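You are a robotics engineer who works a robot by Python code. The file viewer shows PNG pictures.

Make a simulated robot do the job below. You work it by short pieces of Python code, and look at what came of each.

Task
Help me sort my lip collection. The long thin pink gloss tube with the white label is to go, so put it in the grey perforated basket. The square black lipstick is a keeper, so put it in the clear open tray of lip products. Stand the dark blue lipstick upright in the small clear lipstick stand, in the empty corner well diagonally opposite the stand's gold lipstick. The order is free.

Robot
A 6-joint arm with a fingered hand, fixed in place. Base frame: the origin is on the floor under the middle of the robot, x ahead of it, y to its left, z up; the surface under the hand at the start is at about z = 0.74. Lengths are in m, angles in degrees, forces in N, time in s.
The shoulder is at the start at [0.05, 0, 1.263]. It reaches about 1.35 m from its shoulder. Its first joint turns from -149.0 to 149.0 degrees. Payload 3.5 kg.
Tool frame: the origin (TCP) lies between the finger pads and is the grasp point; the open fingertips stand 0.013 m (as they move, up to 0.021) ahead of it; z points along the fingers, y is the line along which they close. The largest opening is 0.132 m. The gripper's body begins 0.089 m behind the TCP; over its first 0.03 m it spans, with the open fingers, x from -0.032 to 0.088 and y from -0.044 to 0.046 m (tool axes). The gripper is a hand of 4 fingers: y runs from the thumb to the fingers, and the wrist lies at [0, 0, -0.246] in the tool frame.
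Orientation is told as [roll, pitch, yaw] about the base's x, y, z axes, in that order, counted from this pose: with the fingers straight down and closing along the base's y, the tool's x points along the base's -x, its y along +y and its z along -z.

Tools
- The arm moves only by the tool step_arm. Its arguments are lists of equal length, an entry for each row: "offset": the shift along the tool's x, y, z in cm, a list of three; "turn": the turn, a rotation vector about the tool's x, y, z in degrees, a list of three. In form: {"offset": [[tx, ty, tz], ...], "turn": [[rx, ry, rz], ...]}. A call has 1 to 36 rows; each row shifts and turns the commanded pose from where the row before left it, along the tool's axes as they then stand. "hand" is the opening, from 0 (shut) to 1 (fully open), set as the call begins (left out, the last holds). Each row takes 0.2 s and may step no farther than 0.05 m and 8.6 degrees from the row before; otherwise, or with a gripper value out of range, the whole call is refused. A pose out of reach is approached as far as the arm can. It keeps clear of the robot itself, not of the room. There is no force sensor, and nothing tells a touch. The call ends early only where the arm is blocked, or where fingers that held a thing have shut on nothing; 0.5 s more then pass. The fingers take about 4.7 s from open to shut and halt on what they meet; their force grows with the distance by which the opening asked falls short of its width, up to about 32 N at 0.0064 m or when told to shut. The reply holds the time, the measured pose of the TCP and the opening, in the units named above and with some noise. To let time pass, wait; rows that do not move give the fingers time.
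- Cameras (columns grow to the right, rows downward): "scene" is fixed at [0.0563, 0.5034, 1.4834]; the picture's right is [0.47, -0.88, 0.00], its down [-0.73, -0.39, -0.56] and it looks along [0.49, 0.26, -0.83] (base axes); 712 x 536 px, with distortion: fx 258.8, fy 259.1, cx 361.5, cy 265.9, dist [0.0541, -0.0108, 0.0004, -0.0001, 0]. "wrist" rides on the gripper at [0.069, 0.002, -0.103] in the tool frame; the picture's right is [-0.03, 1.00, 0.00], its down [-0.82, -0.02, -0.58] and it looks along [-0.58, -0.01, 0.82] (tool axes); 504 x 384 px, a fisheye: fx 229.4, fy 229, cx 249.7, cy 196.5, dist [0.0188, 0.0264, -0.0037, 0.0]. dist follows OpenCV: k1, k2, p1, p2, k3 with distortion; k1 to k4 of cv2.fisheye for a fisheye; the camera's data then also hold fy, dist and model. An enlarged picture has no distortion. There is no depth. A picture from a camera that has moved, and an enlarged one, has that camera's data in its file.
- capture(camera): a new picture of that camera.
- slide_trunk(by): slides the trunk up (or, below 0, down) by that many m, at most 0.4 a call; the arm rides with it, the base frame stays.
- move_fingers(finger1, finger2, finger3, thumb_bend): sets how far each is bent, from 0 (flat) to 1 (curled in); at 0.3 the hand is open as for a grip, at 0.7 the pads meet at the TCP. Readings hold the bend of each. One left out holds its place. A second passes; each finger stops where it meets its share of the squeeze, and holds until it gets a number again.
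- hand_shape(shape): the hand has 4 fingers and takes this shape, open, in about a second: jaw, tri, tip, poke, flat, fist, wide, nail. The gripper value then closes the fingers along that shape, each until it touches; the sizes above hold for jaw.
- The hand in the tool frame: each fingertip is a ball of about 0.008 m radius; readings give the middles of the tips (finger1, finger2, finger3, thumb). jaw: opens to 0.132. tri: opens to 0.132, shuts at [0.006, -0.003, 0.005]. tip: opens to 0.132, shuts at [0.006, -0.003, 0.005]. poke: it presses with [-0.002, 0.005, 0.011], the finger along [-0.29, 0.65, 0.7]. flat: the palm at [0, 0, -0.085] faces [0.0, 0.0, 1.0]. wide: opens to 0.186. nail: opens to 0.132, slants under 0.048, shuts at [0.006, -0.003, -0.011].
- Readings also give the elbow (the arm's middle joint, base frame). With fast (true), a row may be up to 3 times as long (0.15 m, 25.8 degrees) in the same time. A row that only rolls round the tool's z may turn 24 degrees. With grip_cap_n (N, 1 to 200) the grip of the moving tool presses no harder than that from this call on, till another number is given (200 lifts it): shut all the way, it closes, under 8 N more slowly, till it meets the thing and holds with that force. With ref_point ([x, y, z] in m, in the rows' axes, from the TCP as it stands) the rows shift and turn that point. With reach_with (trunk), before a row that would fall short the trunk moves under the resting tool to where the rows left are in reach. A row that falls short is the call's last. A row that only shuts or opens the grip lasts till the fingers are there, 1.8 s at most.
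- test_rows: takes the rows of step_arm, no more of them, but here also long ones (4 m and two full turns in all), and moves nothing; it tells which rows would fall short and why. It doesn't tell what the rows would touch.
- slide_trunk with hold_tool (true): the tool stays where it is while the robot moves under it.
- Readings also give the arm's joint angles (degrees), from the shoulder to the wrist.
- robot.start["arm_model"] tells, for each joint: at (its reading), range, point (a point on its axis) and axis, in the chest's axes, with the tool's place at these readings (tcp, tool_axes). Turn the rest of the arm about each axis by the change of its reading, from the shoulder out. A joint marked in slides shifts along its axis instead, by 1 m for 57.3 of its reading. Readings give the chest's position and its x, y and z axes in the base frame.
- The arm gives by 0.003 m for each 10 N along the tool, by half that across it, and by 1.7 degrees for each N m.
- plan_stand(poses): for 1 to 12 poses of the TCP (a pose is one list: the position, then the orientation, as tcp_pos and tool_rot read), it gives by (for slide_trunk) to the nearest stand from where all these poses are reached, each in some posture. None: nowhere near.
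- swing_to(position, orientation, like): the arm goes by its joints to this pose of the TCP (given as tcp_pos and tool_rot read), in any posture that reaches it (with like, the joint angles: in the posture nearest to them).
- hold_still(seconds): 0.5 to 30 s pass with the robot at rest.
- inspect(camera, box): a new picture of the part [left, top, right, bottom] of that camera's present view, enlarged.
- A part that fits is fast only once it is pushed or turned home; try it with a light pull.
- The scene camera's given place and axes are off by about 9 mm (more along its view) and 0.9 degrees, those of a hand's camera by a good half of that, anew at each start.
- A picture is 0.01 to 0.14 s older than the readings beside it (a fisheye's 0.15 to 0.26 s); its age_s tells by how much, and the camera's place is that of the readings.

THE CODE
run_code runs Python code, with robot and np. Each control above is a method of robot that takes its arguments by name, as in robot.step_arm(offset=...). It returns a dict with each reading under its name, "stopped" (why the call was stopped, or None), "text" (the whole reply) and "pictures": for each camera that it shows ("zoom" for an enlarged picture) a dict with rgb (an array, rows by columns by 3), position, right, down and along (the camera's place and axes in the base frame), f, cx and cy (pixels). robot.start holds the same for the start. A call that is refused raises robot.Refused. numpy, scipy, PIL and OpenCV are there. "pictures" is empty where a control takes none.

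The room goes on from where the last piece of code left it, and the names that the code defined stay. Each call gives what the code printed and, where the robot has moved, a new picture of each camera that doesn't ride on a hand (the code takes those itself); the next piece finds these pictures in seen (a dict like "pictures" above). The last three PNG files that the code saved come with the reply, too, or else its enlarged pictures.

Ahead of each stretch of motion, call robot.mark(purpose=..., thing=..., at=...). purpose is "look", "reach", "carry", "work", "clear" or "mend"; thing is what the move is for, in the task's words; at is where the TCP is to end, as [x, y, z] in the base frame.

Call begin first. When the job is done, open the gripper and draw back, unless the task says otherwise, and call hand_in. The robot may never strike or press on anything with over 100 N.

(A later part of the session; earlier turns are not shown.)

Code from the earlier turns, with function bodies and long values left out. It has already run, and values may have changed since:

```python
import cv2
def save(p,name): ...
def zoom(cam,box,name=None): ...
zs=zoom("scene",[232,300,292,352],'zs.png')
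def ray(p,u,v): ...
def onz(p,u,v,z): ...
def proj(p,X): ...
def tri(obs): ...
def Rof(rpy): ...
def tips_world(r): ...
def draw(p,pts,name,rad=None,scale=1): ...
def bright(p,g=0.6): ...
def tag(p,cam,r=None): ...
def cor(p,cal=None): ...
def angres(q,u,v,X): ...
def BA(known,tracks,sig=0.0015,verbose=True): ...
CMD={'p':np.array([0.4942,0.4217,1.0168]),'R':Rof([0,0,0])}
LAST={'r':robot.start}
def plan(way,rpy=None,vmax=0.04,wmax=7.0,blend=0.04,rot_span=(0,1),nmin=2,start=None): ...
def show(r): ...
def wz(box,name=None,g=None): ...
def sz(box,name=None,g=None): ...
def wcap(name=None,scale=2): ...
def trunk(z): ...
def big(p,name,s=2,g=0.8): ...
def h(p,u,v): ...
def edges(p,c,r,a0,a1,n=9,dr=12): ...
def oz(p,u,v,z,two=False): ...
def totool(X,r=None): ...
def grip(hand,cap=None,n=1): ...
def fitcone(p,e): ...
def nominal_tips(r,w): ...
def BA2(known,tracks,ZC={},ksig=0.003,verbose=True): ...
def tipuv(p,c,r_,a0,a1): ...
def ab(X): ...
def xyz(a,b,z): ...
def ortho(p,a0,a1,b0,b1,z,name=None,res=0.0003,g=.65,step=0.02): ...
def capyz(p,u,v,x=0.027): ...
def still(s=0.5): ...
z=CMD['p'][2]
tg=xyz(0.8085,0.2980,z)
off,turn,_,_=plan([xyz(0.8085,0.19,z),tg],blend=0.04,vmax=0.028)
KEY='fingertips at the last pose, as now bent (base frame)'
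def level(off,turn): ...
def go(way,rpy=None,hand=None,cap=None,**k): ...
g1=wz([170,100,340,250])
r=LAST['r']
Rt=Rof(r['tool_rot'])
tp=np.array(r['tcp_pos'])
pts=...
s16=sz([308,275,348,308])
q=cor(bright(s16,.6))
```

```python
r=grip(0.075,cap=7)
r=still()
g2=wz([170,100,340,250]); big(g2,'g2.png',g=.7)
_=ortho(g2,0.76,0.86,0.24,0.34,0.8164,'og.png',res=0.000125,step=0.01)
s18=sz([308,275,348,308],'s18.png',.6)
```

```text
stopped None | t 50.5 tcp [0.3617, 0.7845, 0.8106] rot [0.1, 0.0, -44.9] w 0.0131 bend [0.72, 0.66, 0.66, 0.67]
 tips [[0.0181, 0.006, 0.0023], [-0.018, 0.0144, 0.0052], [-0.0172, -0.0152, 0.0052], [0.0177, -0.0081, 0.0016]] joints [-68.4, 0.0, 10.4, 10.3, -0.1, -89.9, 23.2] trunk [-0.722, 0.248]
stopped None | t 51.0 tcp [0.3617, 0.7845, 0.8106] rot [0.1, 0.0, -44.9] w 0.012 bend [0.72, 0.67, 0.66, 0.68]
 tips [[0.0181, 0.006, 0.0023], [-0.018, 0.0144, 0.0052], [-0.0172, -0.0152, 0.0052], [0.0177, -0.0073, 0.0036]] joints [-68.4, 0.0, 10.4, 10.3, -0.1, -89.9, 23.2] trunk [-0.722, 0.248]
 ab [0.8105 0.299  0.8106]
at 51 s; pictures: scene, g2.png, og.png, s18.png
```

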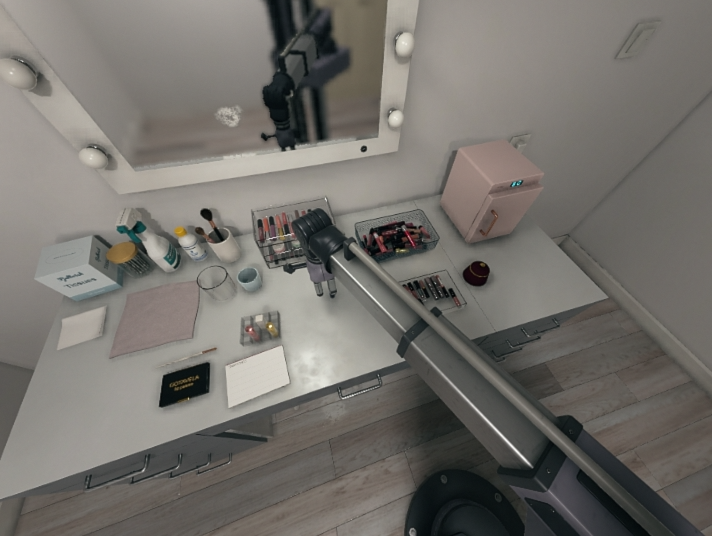

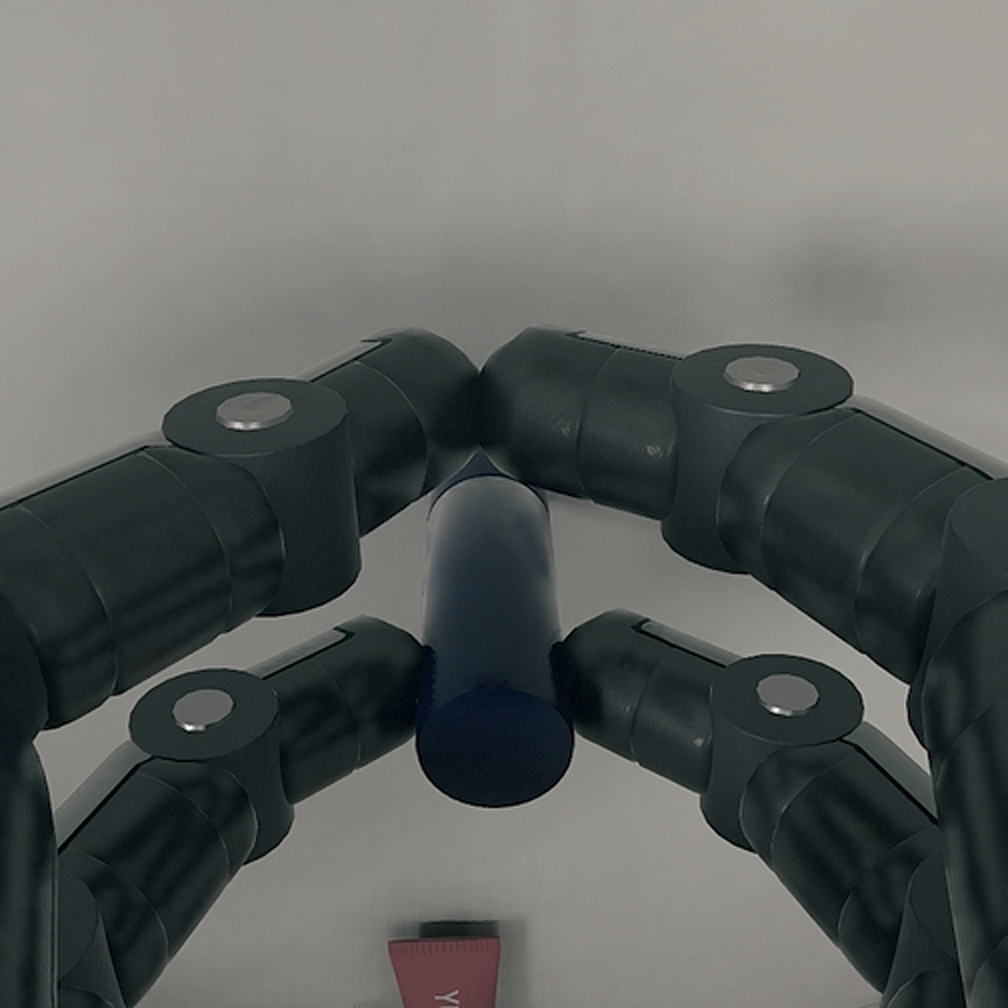

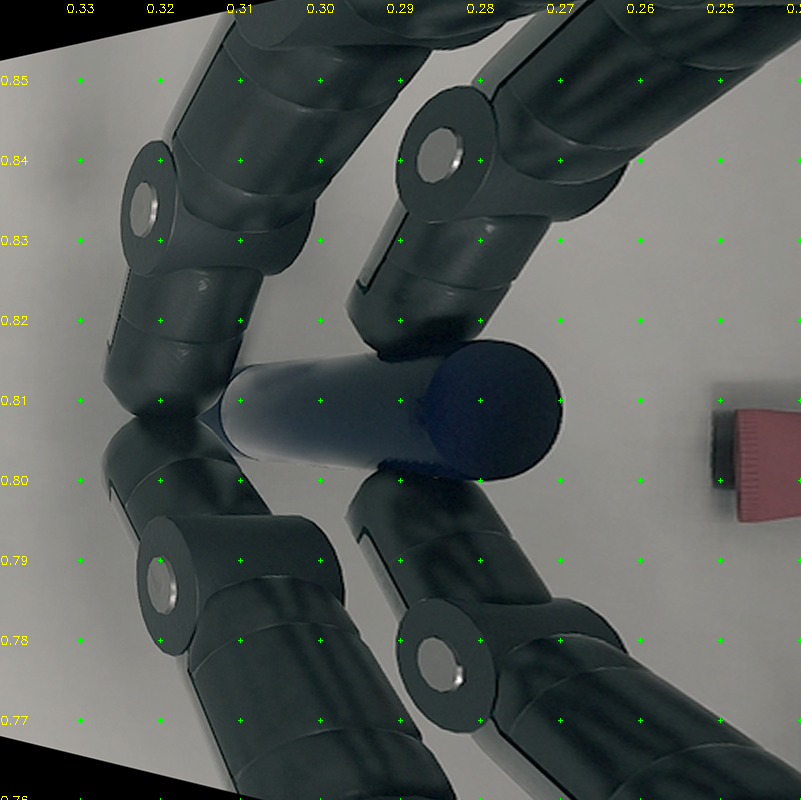

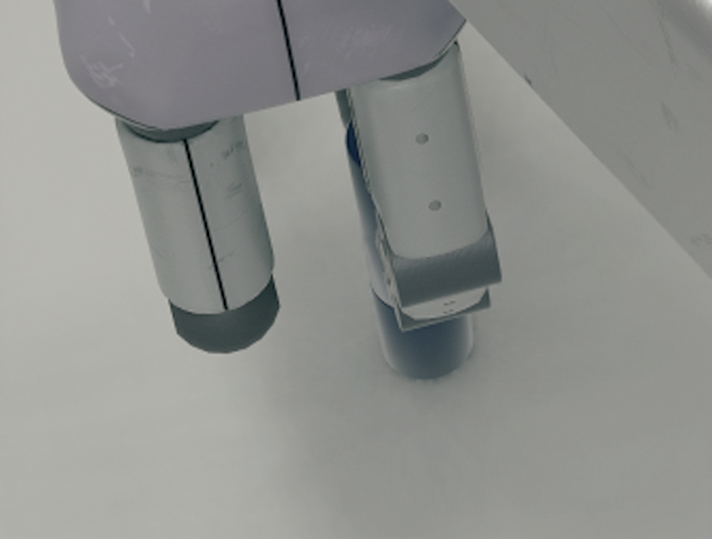

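```python
r=robot.move_fingers(finger1=0.58,thumb_bend=0.58); LAST['r']=r; show(r); print(r['text'])
g3=wz([170,100,340,250]); big(g3,'g3.png',g=.7)
_=ortho(g3,0.76,0.86,0.24,0.34,0.8164,'og.png',res=0.000125,step=0.01)
_=ortho(zs,0.70,0.83,0.43,0.57,0.769,'os.png',res=0.00015,step=0.01)
```

```text
stopped None | t 52.2 tcp [0.3617, 0.7846, 0.8106] rot [0.1, 0.0, -44.9] w 0.0235 bend [0.66, 0.66, 0.66, 0.6]
 tips [[0.0181, 0.0149, 0.0036], [-0.0176, 0.0147, 0.0056], [-0.0177, -0.0164, 0.0052], [0.0181, -0.023, 0.0048]] joints [-68.4, 0.0, 10.4, 10.3, -0.1, -89.9, 23.2] trunk [-0.722, 0.248]
clock: 52.2
tcp_pos: [0.3617, 0.7846, 0.8106]
tool_rot: [0.1, 0.0, -44.9]
grip_width: 0.0235
shape: fingers
bend: [0.66, 0.66, 0.66, 0.6]
fingertips: [[0.0181, 0.0149, 0.0036], [-0.0176, 0.0147, 0.0056], [-0.0177, -0.0164, 0.0052], [0.0181, -0.023, 0.0048]]
joint angles: [-68.4, 0.0, 10.4, 10.3, -0.1, -89.9, 23.2]
elbow: [0.3235, 0.6869, 1.0567]
trunk travel left (down, up): [-0.722, 0.248]
chest position: [-0.0003, 0.0001, 1.0578]
chest axes: [[1.0, 0.0, 0.0], [0.0, 1.0, 0.0], [0.0, 0.0, 1.0]]
at 52 s; pictures: scene, g3.png, og.png, os.png
```

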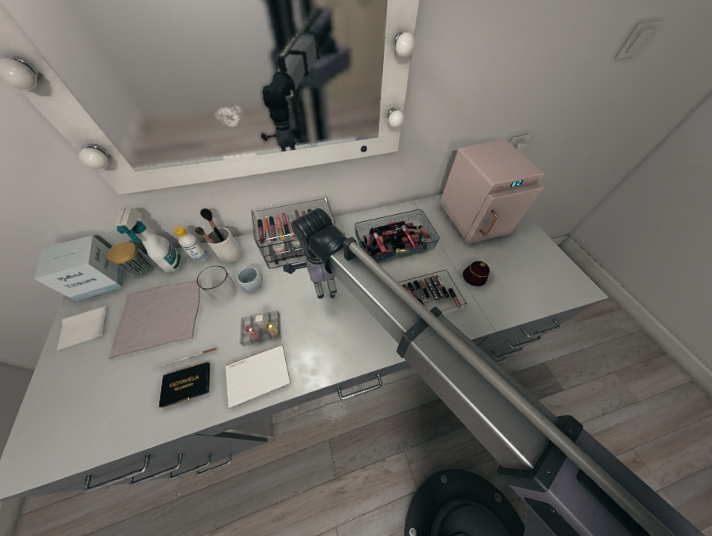

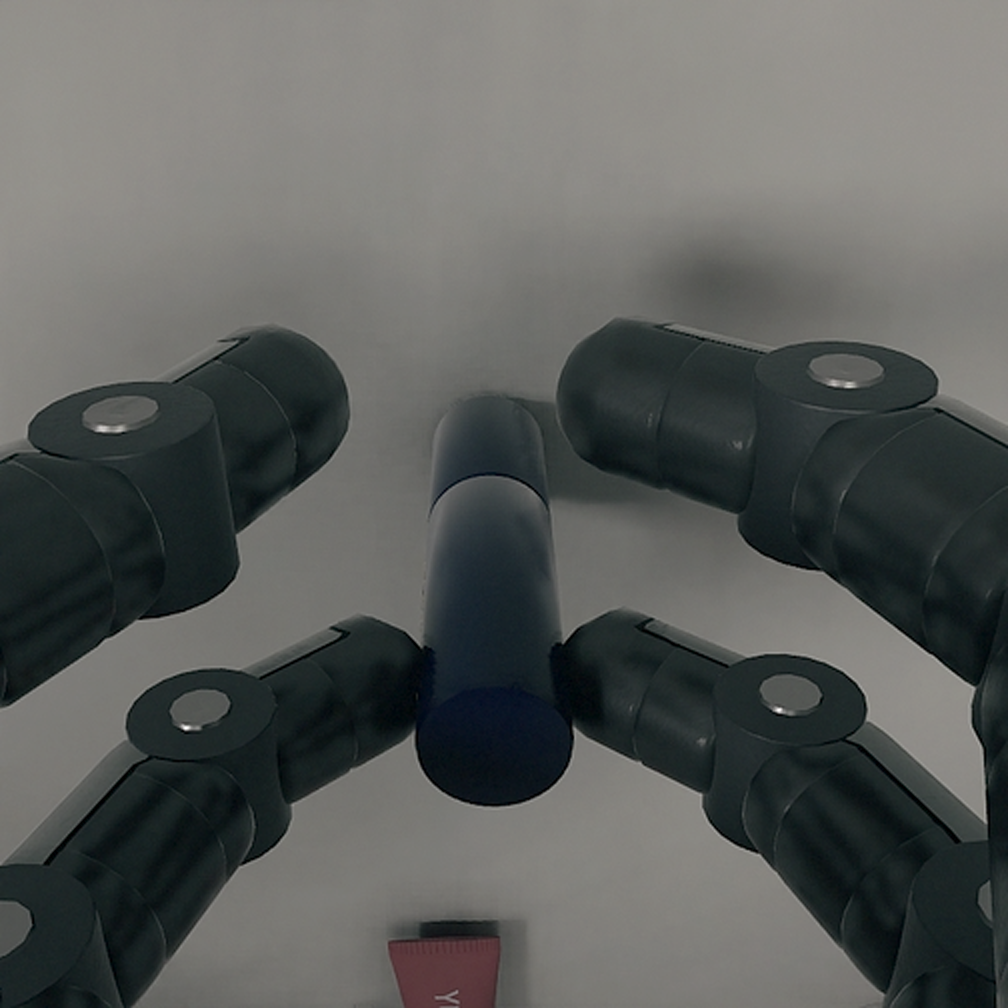

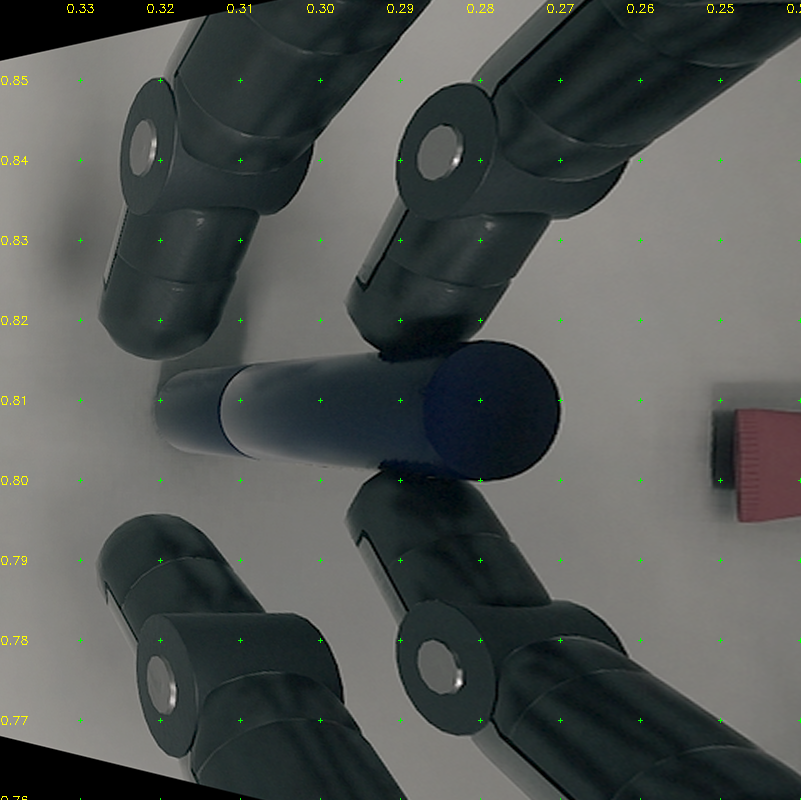

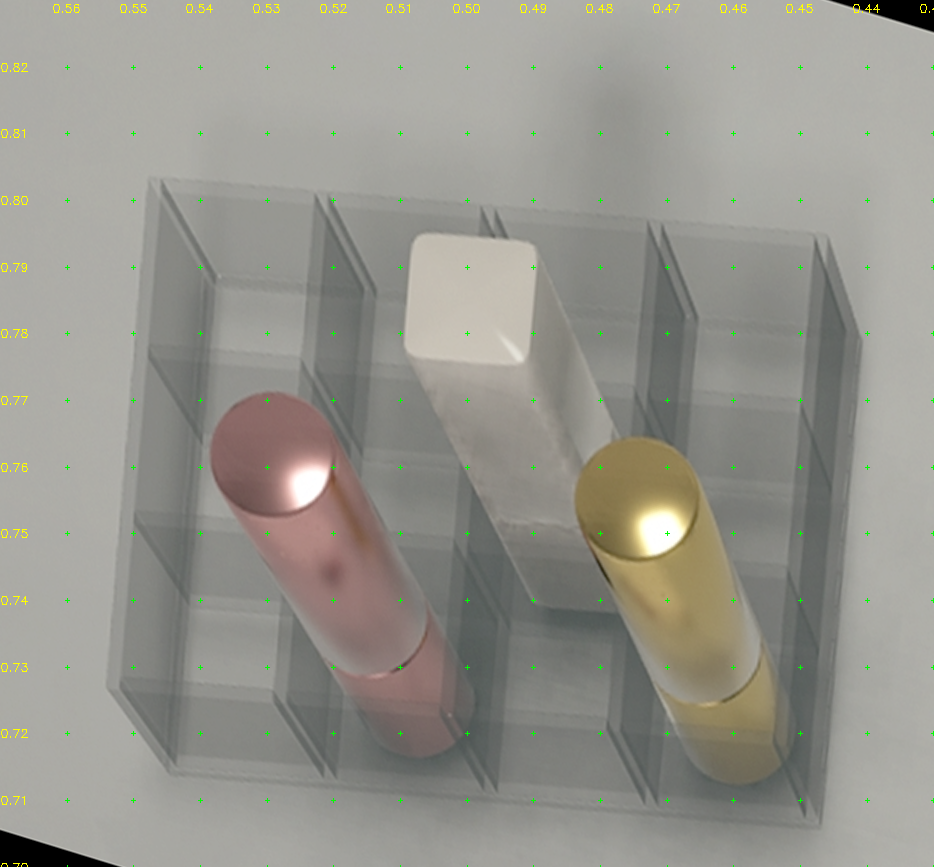

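```python
s19=sz([185,250,290,350]); _=ortho(s19,0.70,1.02,0.42,0.74,0.74,'os2.png',res=0.0004,step=0.02)
tg=xyz(0.7917,0.5544,0.85)
robot.mark(purpose="carry",thing="dark blue lipstick",at=[float(tg[0]),float(tg[1]),0.813])
r=robot.move_fingers(finger2=0.71,finger3=0.71); LAST['r']=r; show(r)
CMD['p']=np.array(r['tcp_pos'],float)
r=trunk(0.851)
g4=wz([170,100,340,250]); big(g4,'g4.png',g=.7)
s20=sz([300,260,360,310],'s20.png',.7)
```

```text
stopped None | t 53.0 tcp [0.3617, 0.7845, 0.8107] rot [0.1, 0.0, -44.9] w 0.0366 bend [0.61, 0.65, 0.65, 0.57]
 tips [[0.0182, 0.0221, 0.0054], [-0.018, 0.0156, 0.0057], [-0.0183, -0.0158, 0.0067], [0.018, -0.0289, 0.0047]] joints [-68.4, 0.0, 10.4, 10.3, -0.2, -89.9, 23.2] trunk [-0.722, 0.248]
stopped None | t 54.1 tcp [0.3613, 0.783, 0.8503] rot [0.1, 0.1, -44.9] w 0.0369 bend [0.61, 0.65, 0.64, 0.57]
 tips [[0.0186, 0.0225, 0.0051], [-0.0181, 0.0149, 0.0068], [-0.0177, -0.0168, 0.0055], [0.018, -0.0289, 0.0047]] joints [-68.3, 0.0, 10.4, 10.3, -0.1, -89.9, 23.2] trunk [-0.762, 0.208]
 err mm [-0.4 -1.5 -0.7] chest [-0.001, 0.0001, 1.0963]
at 54 s; pictures: scene, os2.png, g4.png, s20.png
```

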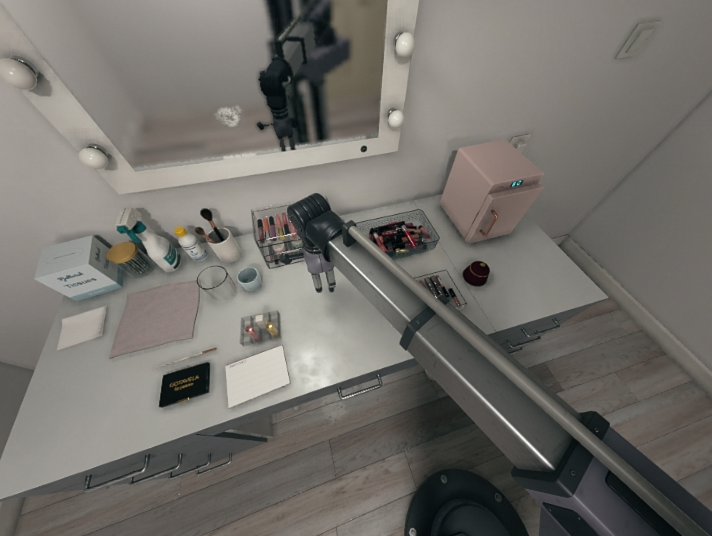

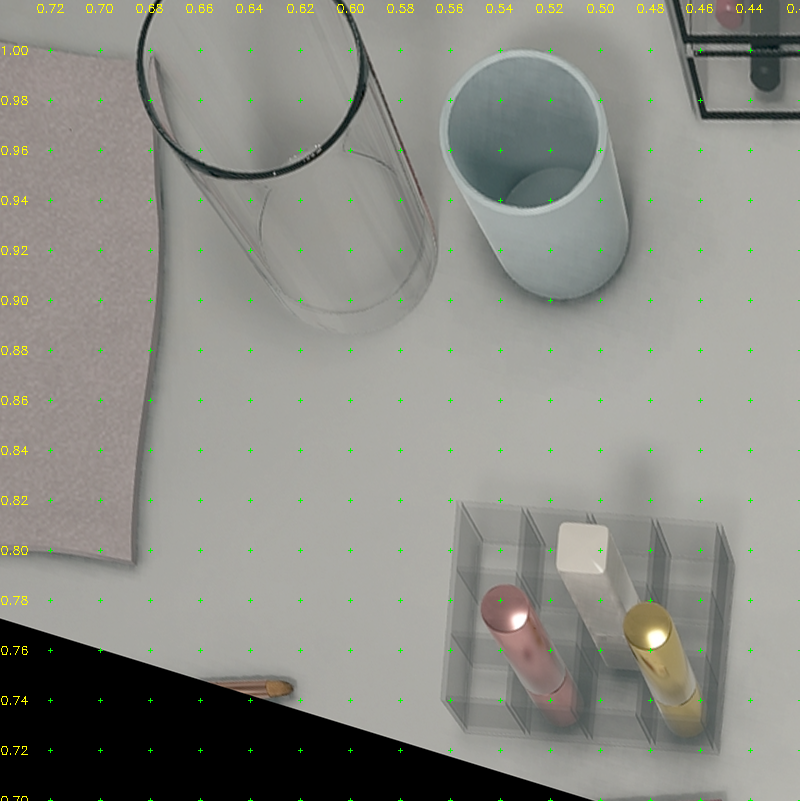

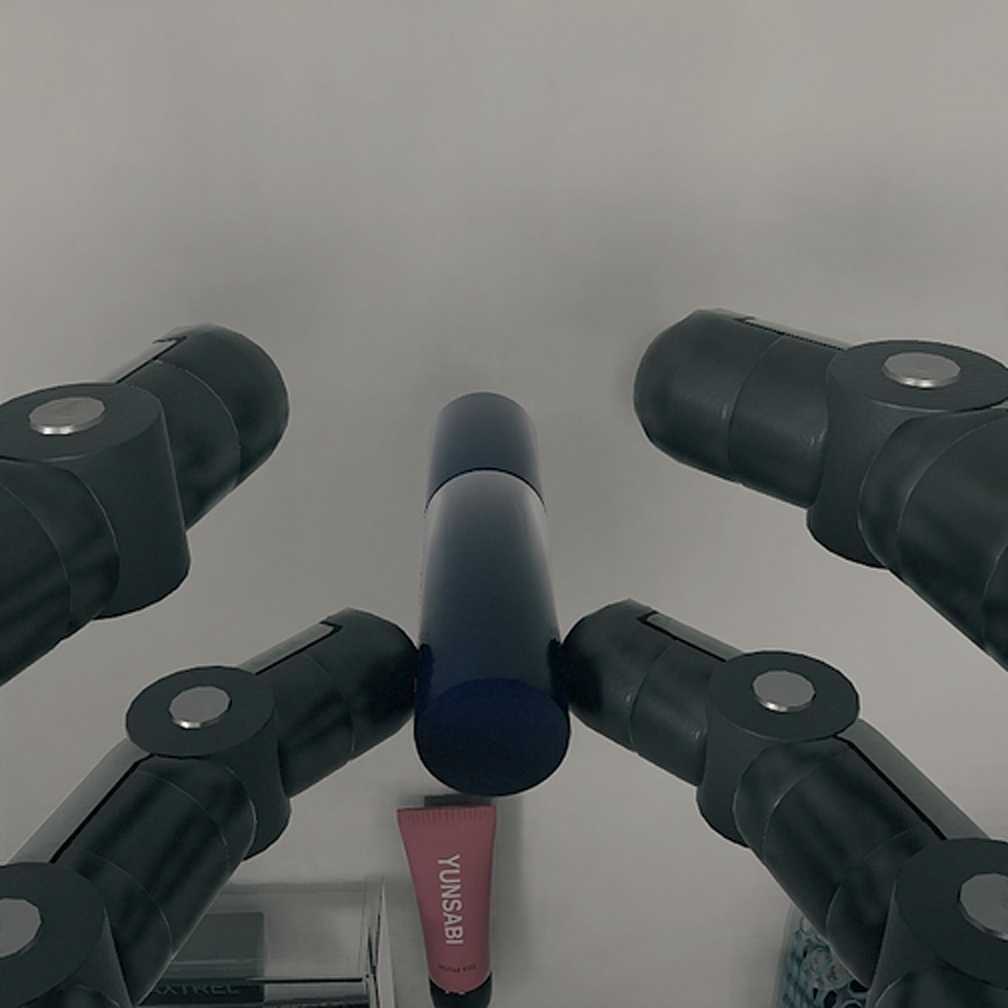

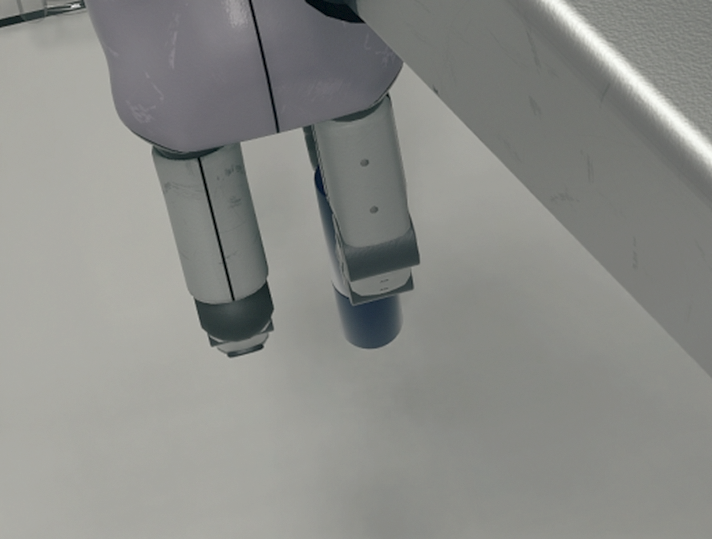

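```python
r=still(0.7)
g5=wz([170,100,340,250])
def shift(p,q,box):
    x0,y0,x1,y1=box
    A=cv2.cvtColor(p['rgb'],cv2.COLOR_RGB2GRAY)[y0:y1,x0:x1]; B=cv2.cvtColor(q['rgb'],cv2.COLOR_RGB2GRAY)[y0-15:y1+15,x0-15:x1+15]
    m=cv2.matchTemplate(B,A,cv2.TM_CCOEFF_NORMED); j,i=np.unravel_index(m.argmax(),m.shape); return i-15,j-15,m.max()
sh=shift(g4,g5,(205,375,290,403)); print('slip px',sh)
assert abs(sh[0])<=2 and abs(sh[1])<=2
z=CMD['p'][2]; tg=xyz(0.7917,0.5544,z)
r=go([xyz(0.806,0.49,z),tg],[0,0,-50],blend=0.05,vmax=0.03)
r=still()
w8=wcap('w8.png')
h1=wz([185,95,305,225]); big(h1,'h1.png',g=.8)
_=ortho(h1,0.72,0.83,0.47,0.58,0.769,'oh.png',res=0.000125,step=0.01,g=1)
```

```text
stopped None | t 54.8 tcp [0.3613, 0.7829, 0.8504] rot [0.1, 0.1, -44.9] w 0.0369 bend [0.61, 0.65, 0.64, 0.57]
 tips [[0.0186, 0.0225, 0.0051], [-0.0181, 0.0149, 0.0068], [-0.0177, -0.0168, 0.0055], [0.018, -0.0289, 0.0047]] joints [-68.3, 0.0, 10.4, 10.3, -0.1, -89.9, 23.2] trunk [-0.762, 0.208]
 ab [0.8091 0.2981 0.8504]
slip px (np.int64(0), np.int64(0), np.float32(0.9933286))
level -0.04999999999999949 (np.float64(-0.19999999999999962), np.float64(0.10000000000000064)) pred [0.7882 0.5538 0.8453] want [0.7917 0.5544 0.851 ]
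stopped None | t 56.1 tcp [0.306, 0.8345, 0.8505] rot [0.1, -0.1, -46.1] w 0.0369 bend [0.61, 0.65, 0.64, 0.57]
 tips [[0.0186, 0.0225, 0.0051], [-0.0181, 0.0149, 0.0068], [-0.0177, -0.0168, 0.0055], [0.018, -0.0289, 0.0047]] joints [-73.0, 0.0, 11.3, 11.2, -0.2, -90.0, 29.1] trunk [-0.762, 0.208]
 rows 11 err mm [ 138.2036 -117.3364   -0.5   ]
clock: 56.1
tcp_pos: [0.306, 0.8345, 0.8505]
tool_rot: [0.1, -0.1, -46.1]
grip_width: 0.0369
shape: fingers
bend: [0.61, 0.65, 0.64, 0.57]
fingertips: [[0.0186, 0.0225, 0.0051], [-0.0181, 0.0149, 0.0068], [-0.0177, -0.0168, 0.0055], [0.018, -0.0289, 0.0047]]
joint angles: [-73.0, 0.0, 11.3, 11.2, -0.2, -90.0, 29.1]
elbow: [0.2729, 0.7375, 1.0971]
out of reach, approached as far as the arm can: row 4 (row 4: the arm can't take that pose from this posture; short by 0.01 m and 0.0 degrees)
joints allow a turn about the tool's z of: [140.0, -200.0]
trunk travel left (down, up): [-0.762, 0.208]
chest position: [-0.0009, -0.0001, 1.0963]
chest axes: [[1.0, 0.0, -0.0001], [0.0, 1.0, 0.0001], [0.0001, -0.0001, 1.0]]
stopped None | t 56.6 tcp [0.3064, 0.8347, 0.8504] rot [0.1, -0.1, -46.1] w 0.0369 bend [0.61, 0.65, 0.64, 0.57]
 tips [[0.0186, 0.0225, 0.0051], [-0.0181, 0.0149, 0.0068], [-0.0177, -0.0168, 0.0055], [0.018, -0.0289, 0.0047]] joints [-72.9, 0.0, 11.3, 11.2, -0.1, -89.9, 29.0] trunk [-0.762, 0.208]
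 ab [0.8069 0.3736 0.8504]
at 57 s; pictures: scene, w8.png, h1.png, oh.png
```

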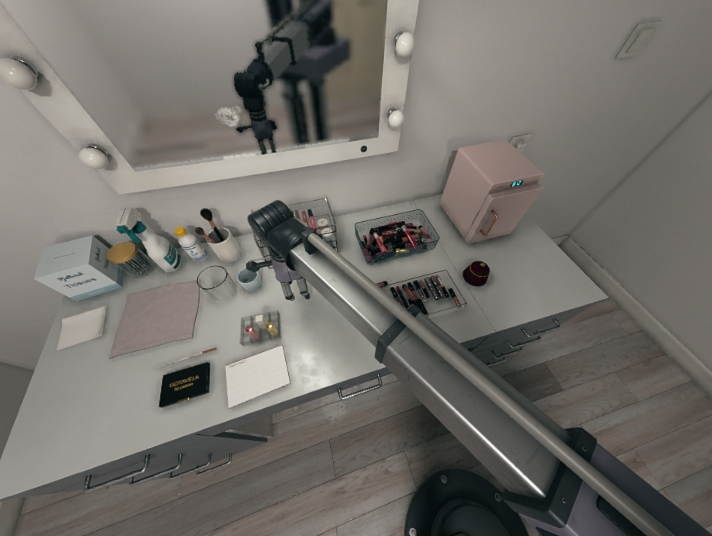

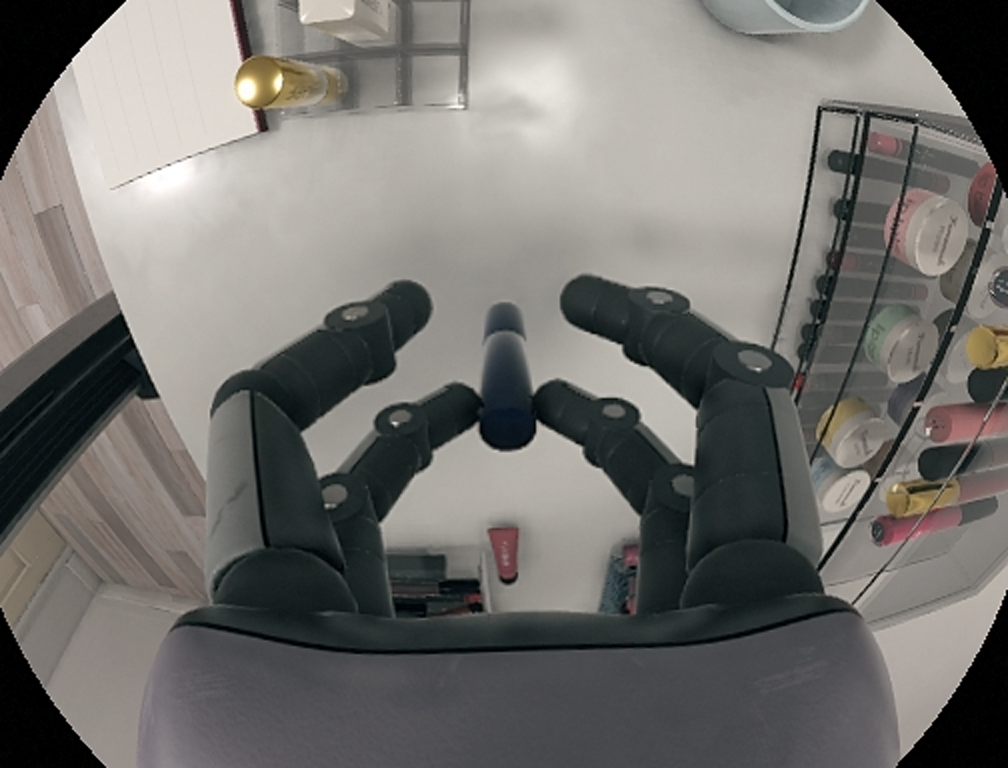

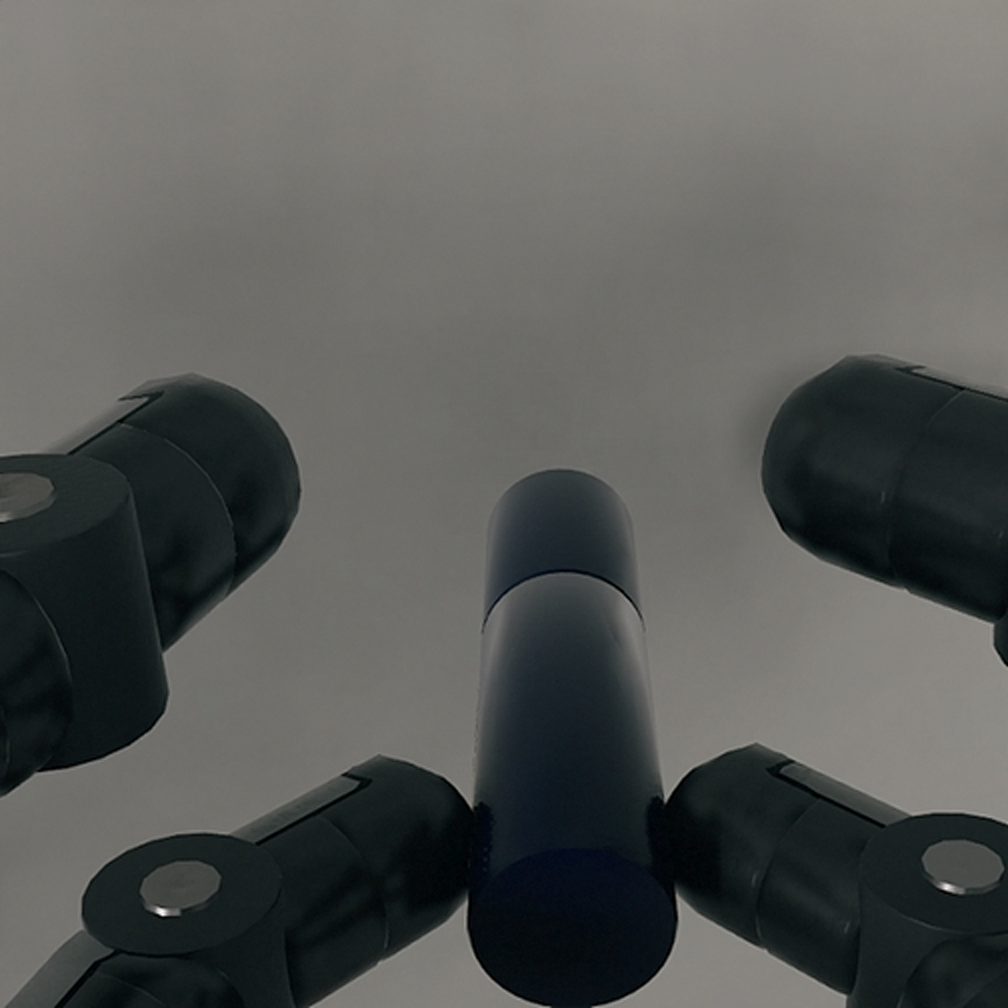

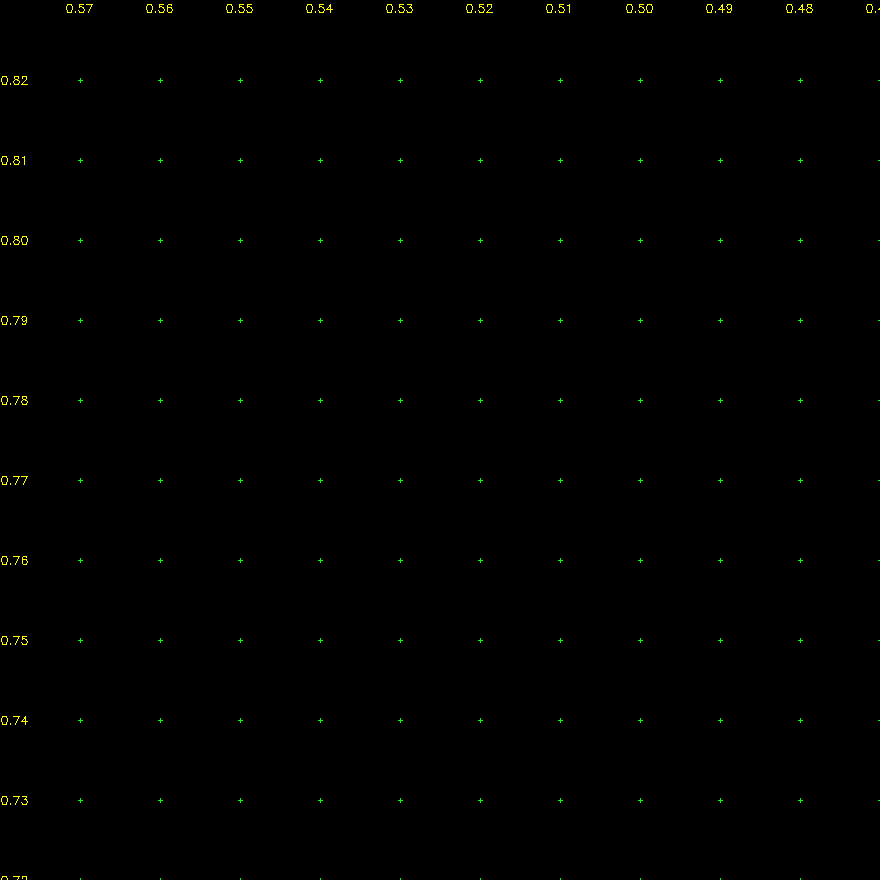

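```python
r=LAST['r']
CMD['p']=np.array(r['tcp_pos'],float); CMD['R']=Rof([0,0,-46.15])
h0=wz([120,0,260,75]); _=ortho(h0,0.70,0.83,0.43,0.52,0.769,'oh.png',res=0.00015,step=0.01,g=1)
z=CMD['p'][2]; tg=xyz(0.7917,0.5544,z)
for vm in (0.04,0.03,0.02,0.015,0.01):
    off,turn,p,R=plan([xyz(0.804,0.49,z),tg],[0,0,-50],blend=0.05,vmax=vm)
    try: print(vm,len(off),level(off,turn), ab(np.mean(robot.test_rows(offset=off,turn=turn)[KEY],0)))
    except AssertionError: print(vm,'none')
print(level([[0,0,0]],[[0,0,0]]), ab(np.mean(robot.test_rows(offset=[[0,0,0]],turn=[[0,0,0]])[KEY],0)), ab(tips_world(r).mean(0)))
```

```text
0.04 6 (-0.1749999999999996, (np.float64(-0.24999999999999967), np.float64(-0.09999999999999953))) [0.7909 0.5544 0.8432]
0.03 8 (-0.1749999999999996, (np.float64(-0.24999999999999967), np.float64(-0.09999999999999953))) [0.7909 0.5544 0.8432]
0.02 12 (-0.14999999999999958, (np.float64(-0.24999999999999967), np.float64(-0.04999999999999949))) [0.7909 0.5544 0.8432]
0.015 16 (-0.14999999999999958, (np.float64(-0.24999999999999967), np.float64(-0.04999999999999949))) [0.7909 0.5544 0.8432]
0.01 23 (-0.1499999999999996, (np.float64(-0.2999999999999997), np.float64(5.551115123125783e-16))) [0.7911 0.5545 0.8432]
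(-0.024999999999999467, (np.float64(-0.2999999999999997), np.float64(0.2500000000000008))) [0.8052 0.3735 0.8432] [0.8048 0.3738 0.8449]
at 57 s; pictures: scene, oh.png
```

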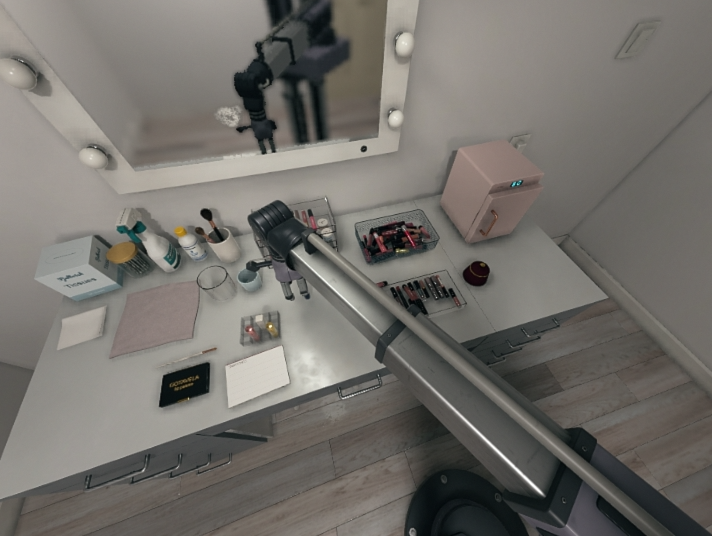

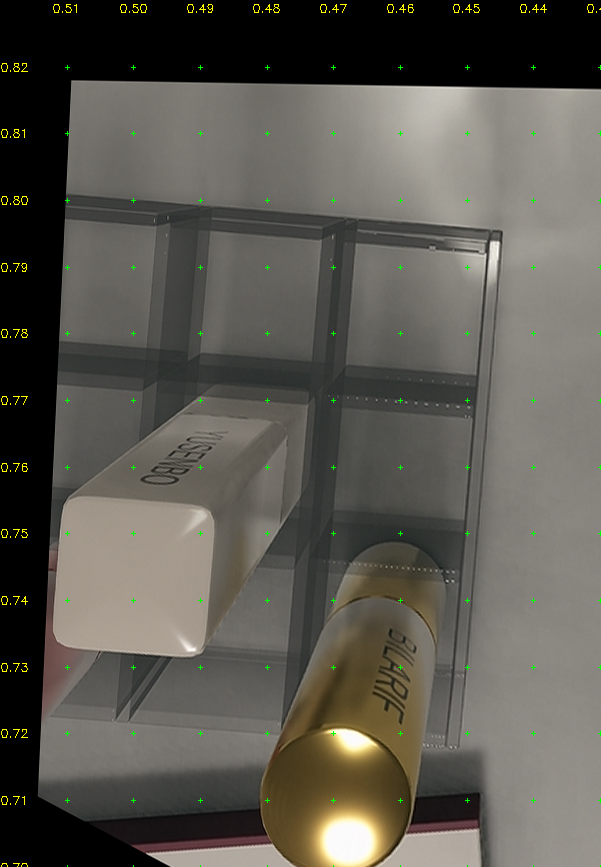

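```python
def levelrows(off,turn):
    off=[list(x) for x in off]; W=[]
    for i in range(len(off)):
        ok=[]
        for dz in np.arange(-.5,.51,.05):
            o=[list(x) for x in off[:i+1]]; o[i][2]+=float(dz)
            if robot.test_rows(offset=o,turn=turn[:i+1])['text'].startswith('every'): ok.append(dz)
        assert ok
        off[i][2]+=float(np.mean(ok)); W.append((round(min(ok),2),round(max(ok),2)))
    return off,np.array(W)
off,turn,p,R=plan([xyz(0.804,0.49,z),tg],[0,0,-50],blend=0.05,vmax=0.02)
off2,W=levelrows(off,turn); print(W.T, np.cumsum(np.array(off2)[:,2]))
r=robot.step_arm(offset=off2,turn=turn); LAST['r']=r; CMD['p'],CMD['R']=p,R; print(r['text'])
r=still()
w8=wcap('w8.png')
h1=wz([185,95,305,225]); big(h1,'h1.png',g=.8)
_=ortho(h1,0.72,0.83,0.47,0.58,0.769,'oh.png',res=0.000125,step=0.01,g=.8)
```

```text
[[-0.25 -0.25 -0.3  -0.25 -0.35 -0.25 -0.2  -0.15 -0.3  -0.2  -0.2  -0.2 ]
 [ 0.2   0.2   0.15  0.2   0.15  0.2   0.25  0.3   0.15  0.25  0.25  0.25]] [-0.025 -0.05  -0.125 -0.15  -0.25  -0.275 -0.25  -0.175 -0.25  -0.225
 -0.2   -0.175]
clock: 58.3
tcp_pos: [0.2394, 0.8983, 0.851]
tool_rot: [0.1, -0.4, -48.2]
grip_width: 0.0369
shape: fingers
bend: [0.61, 0.65, 0.64, 0.57]
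fingertips: [[0.0186, 0.0225, 0.0051], [-0.0181, 0.0149, 0.0068], [-0.0177, -0.0168, 0.0055], [0.018, -0.0289, 0.0047]]
joint angles: [-78.2, 0.0, 12.6, 12.5, -0.3, -90.1, 36.4]
elbow: [0.2199, 0.7995, 1.0948]
out of reach, approached as far as the arm can: row 7 (row 7: the arm can't take that pose from this posture; short by 0.02 m and 0.0 degrees)
joints allow a turn about the tool's z of: [130.0, -200.0]
trunk travel left (down, up): [-0.762, 0.208]
chest position: [-0.001, -0.0, 1.0963]
chest axes: [[1.0, -0.0001, 0.0], [0.0001, 1.0, 0.0], [0.0, 0.0, 1.0]]
stopped None | t 58.9 tcp [0.2397, 0.898, 0.851] rot [0.1, -0.2, -48.1] w 0.0369 bend [0.61, 0.65, 0.64, 0.57]
 tips [[0.0186, 0.0225, 0.0051], [-0.0181, 0.0149, 0.0068], [-0.0177, -0.0168, 0.0055], [0.018, -0.0289, 0.0047]] joints [-78.1, 0.0, 12.6, 12.5, -0.2, -90.0, 36.3] trunk [-0.762, 0.208]
 ab [0.8045 0.4655 0.851 ]
at 59 s; pictures: scene, w8.png, h1.png, oh.png
```

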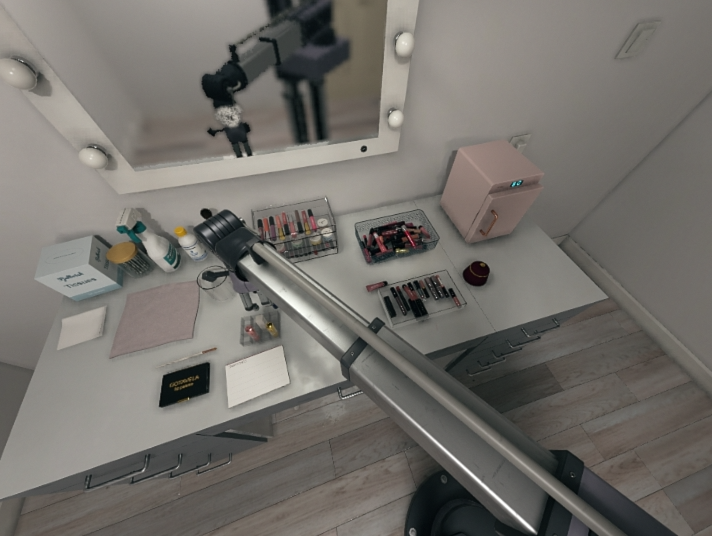

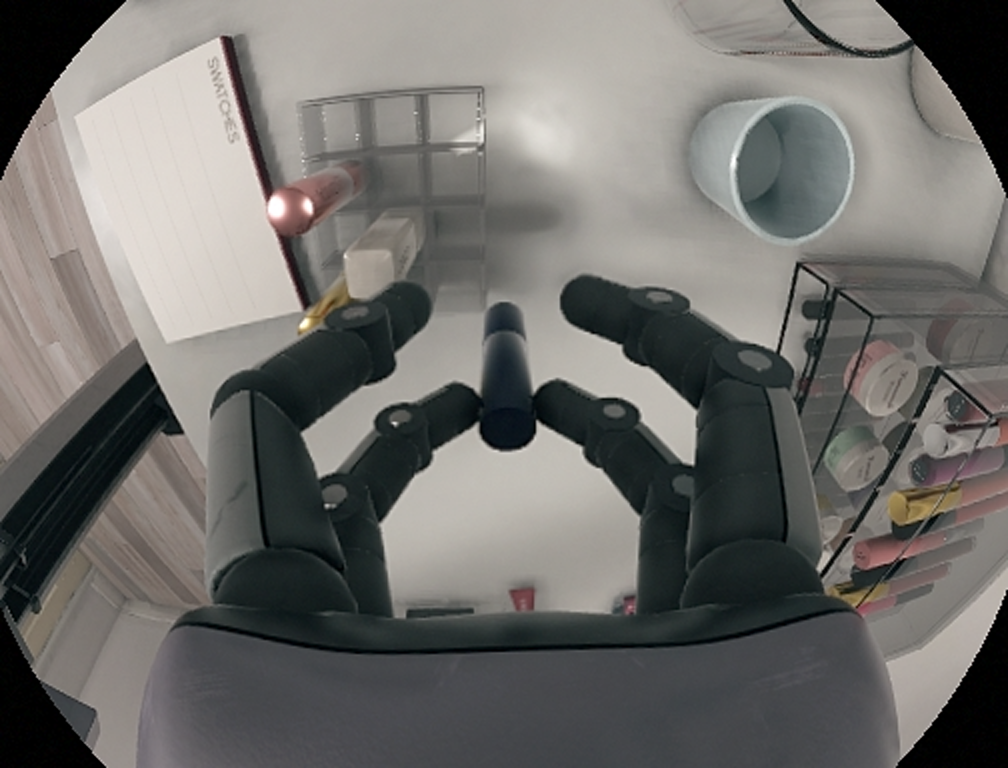

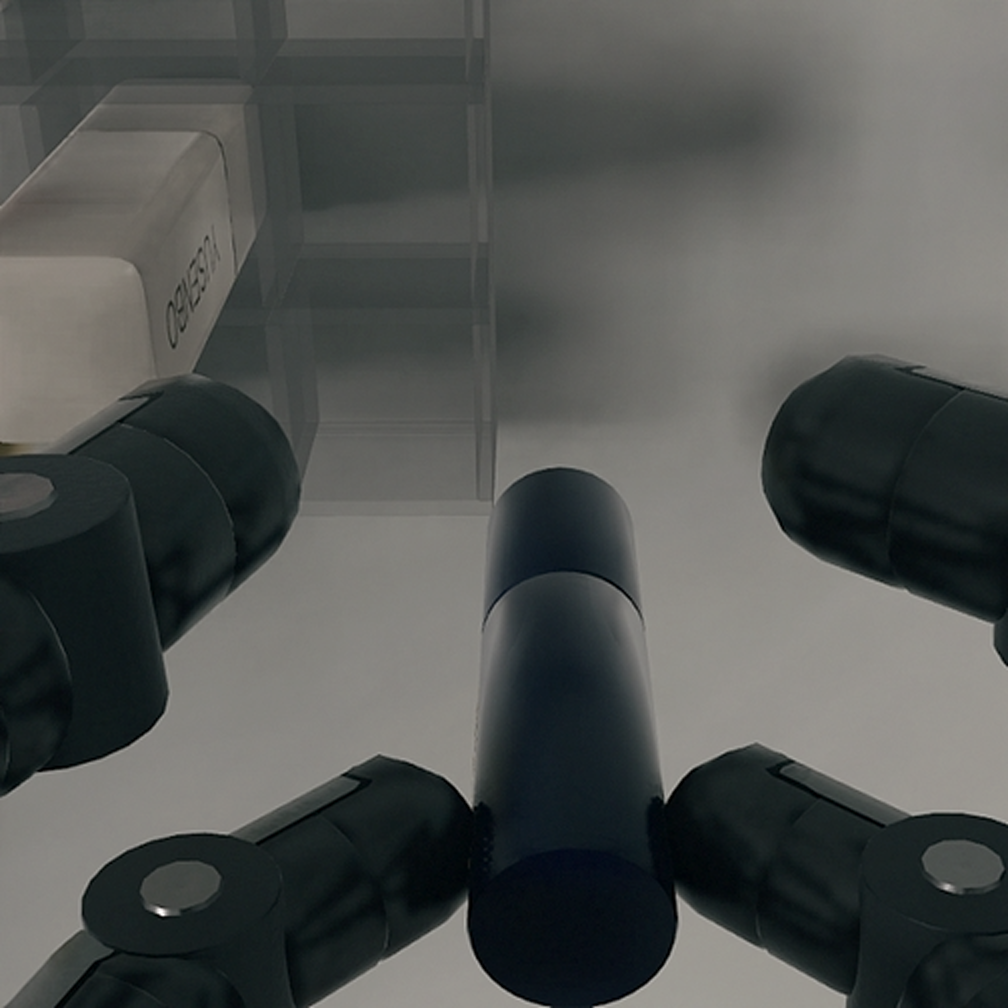

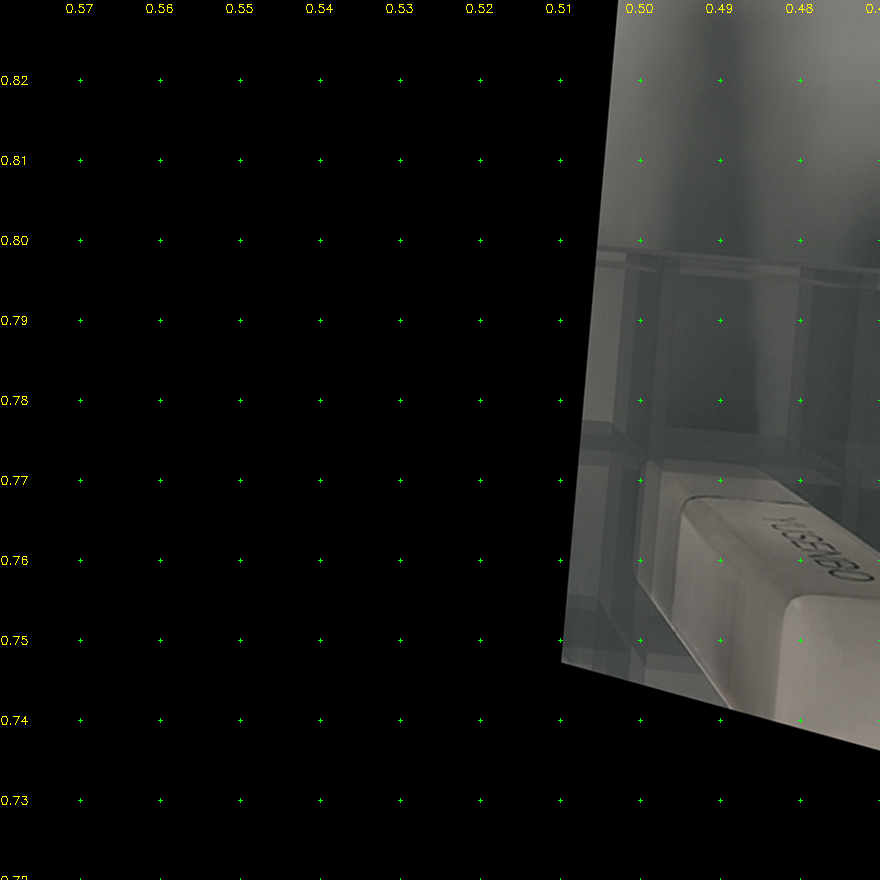

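```python
r=LAST['r']
CMD['p']=np.array(r['tcp_pos'],float); CMD['R']=Rof([0,0,-48.2])
h2=wz([140,25,270,115]); _=ortho(h2,0.72,0.82,0.49,0.57,0.769,'oh.png',res=0.0001,step=0.01,g=.9)
_=ortho(h1,0.77,0.83,0.41,0.48,0.7788,'oh2.png',res=0.0001,step=0.01,g=.7)
s21=sz([230,285,295,350],'s21.png',.8)
print('cam',ab(cor(h2)['position']),ab(cor(h1)['position']))
print(level([[0,0,0]],[[0,0,0]]), ab(np.mean(robot.test_rows(offset=[[0,0,0]],turn=[[0,0,0]])[KEY],0)), ab(tips_world(r).mean(0)))
for d in ([100,0,0],[-100,0,0],[0,100,0],[0,-100,0]):
    print(d,ab(np.mean(robot.test_rows(offset=[d],turn=[[0,0,0]])[KEY],0)))
```

```text
cam [0.8067 0.534  0.9626] [0.8067 0.534  0.9626]
(-0.024999999999999467, (np.float64(-0.2999999999999997), np.float64(0.2500000000000008))) [0.8033 0.4635 0.8422] [0.8024 0.4658 0.8455]
[100, 0, 0] [0.8623 1.4616 0.8422]
[-100, 0, 0] [ 0.7444 -0.5347  0.8422]
[0, 100, 0] [1.8015 0.405  0.8422]
[0, -100, 0] [-0.1948  0.5218  0.8422]
at 59 s; pictures: scene, oh.png, oh2.png, s21.png
```

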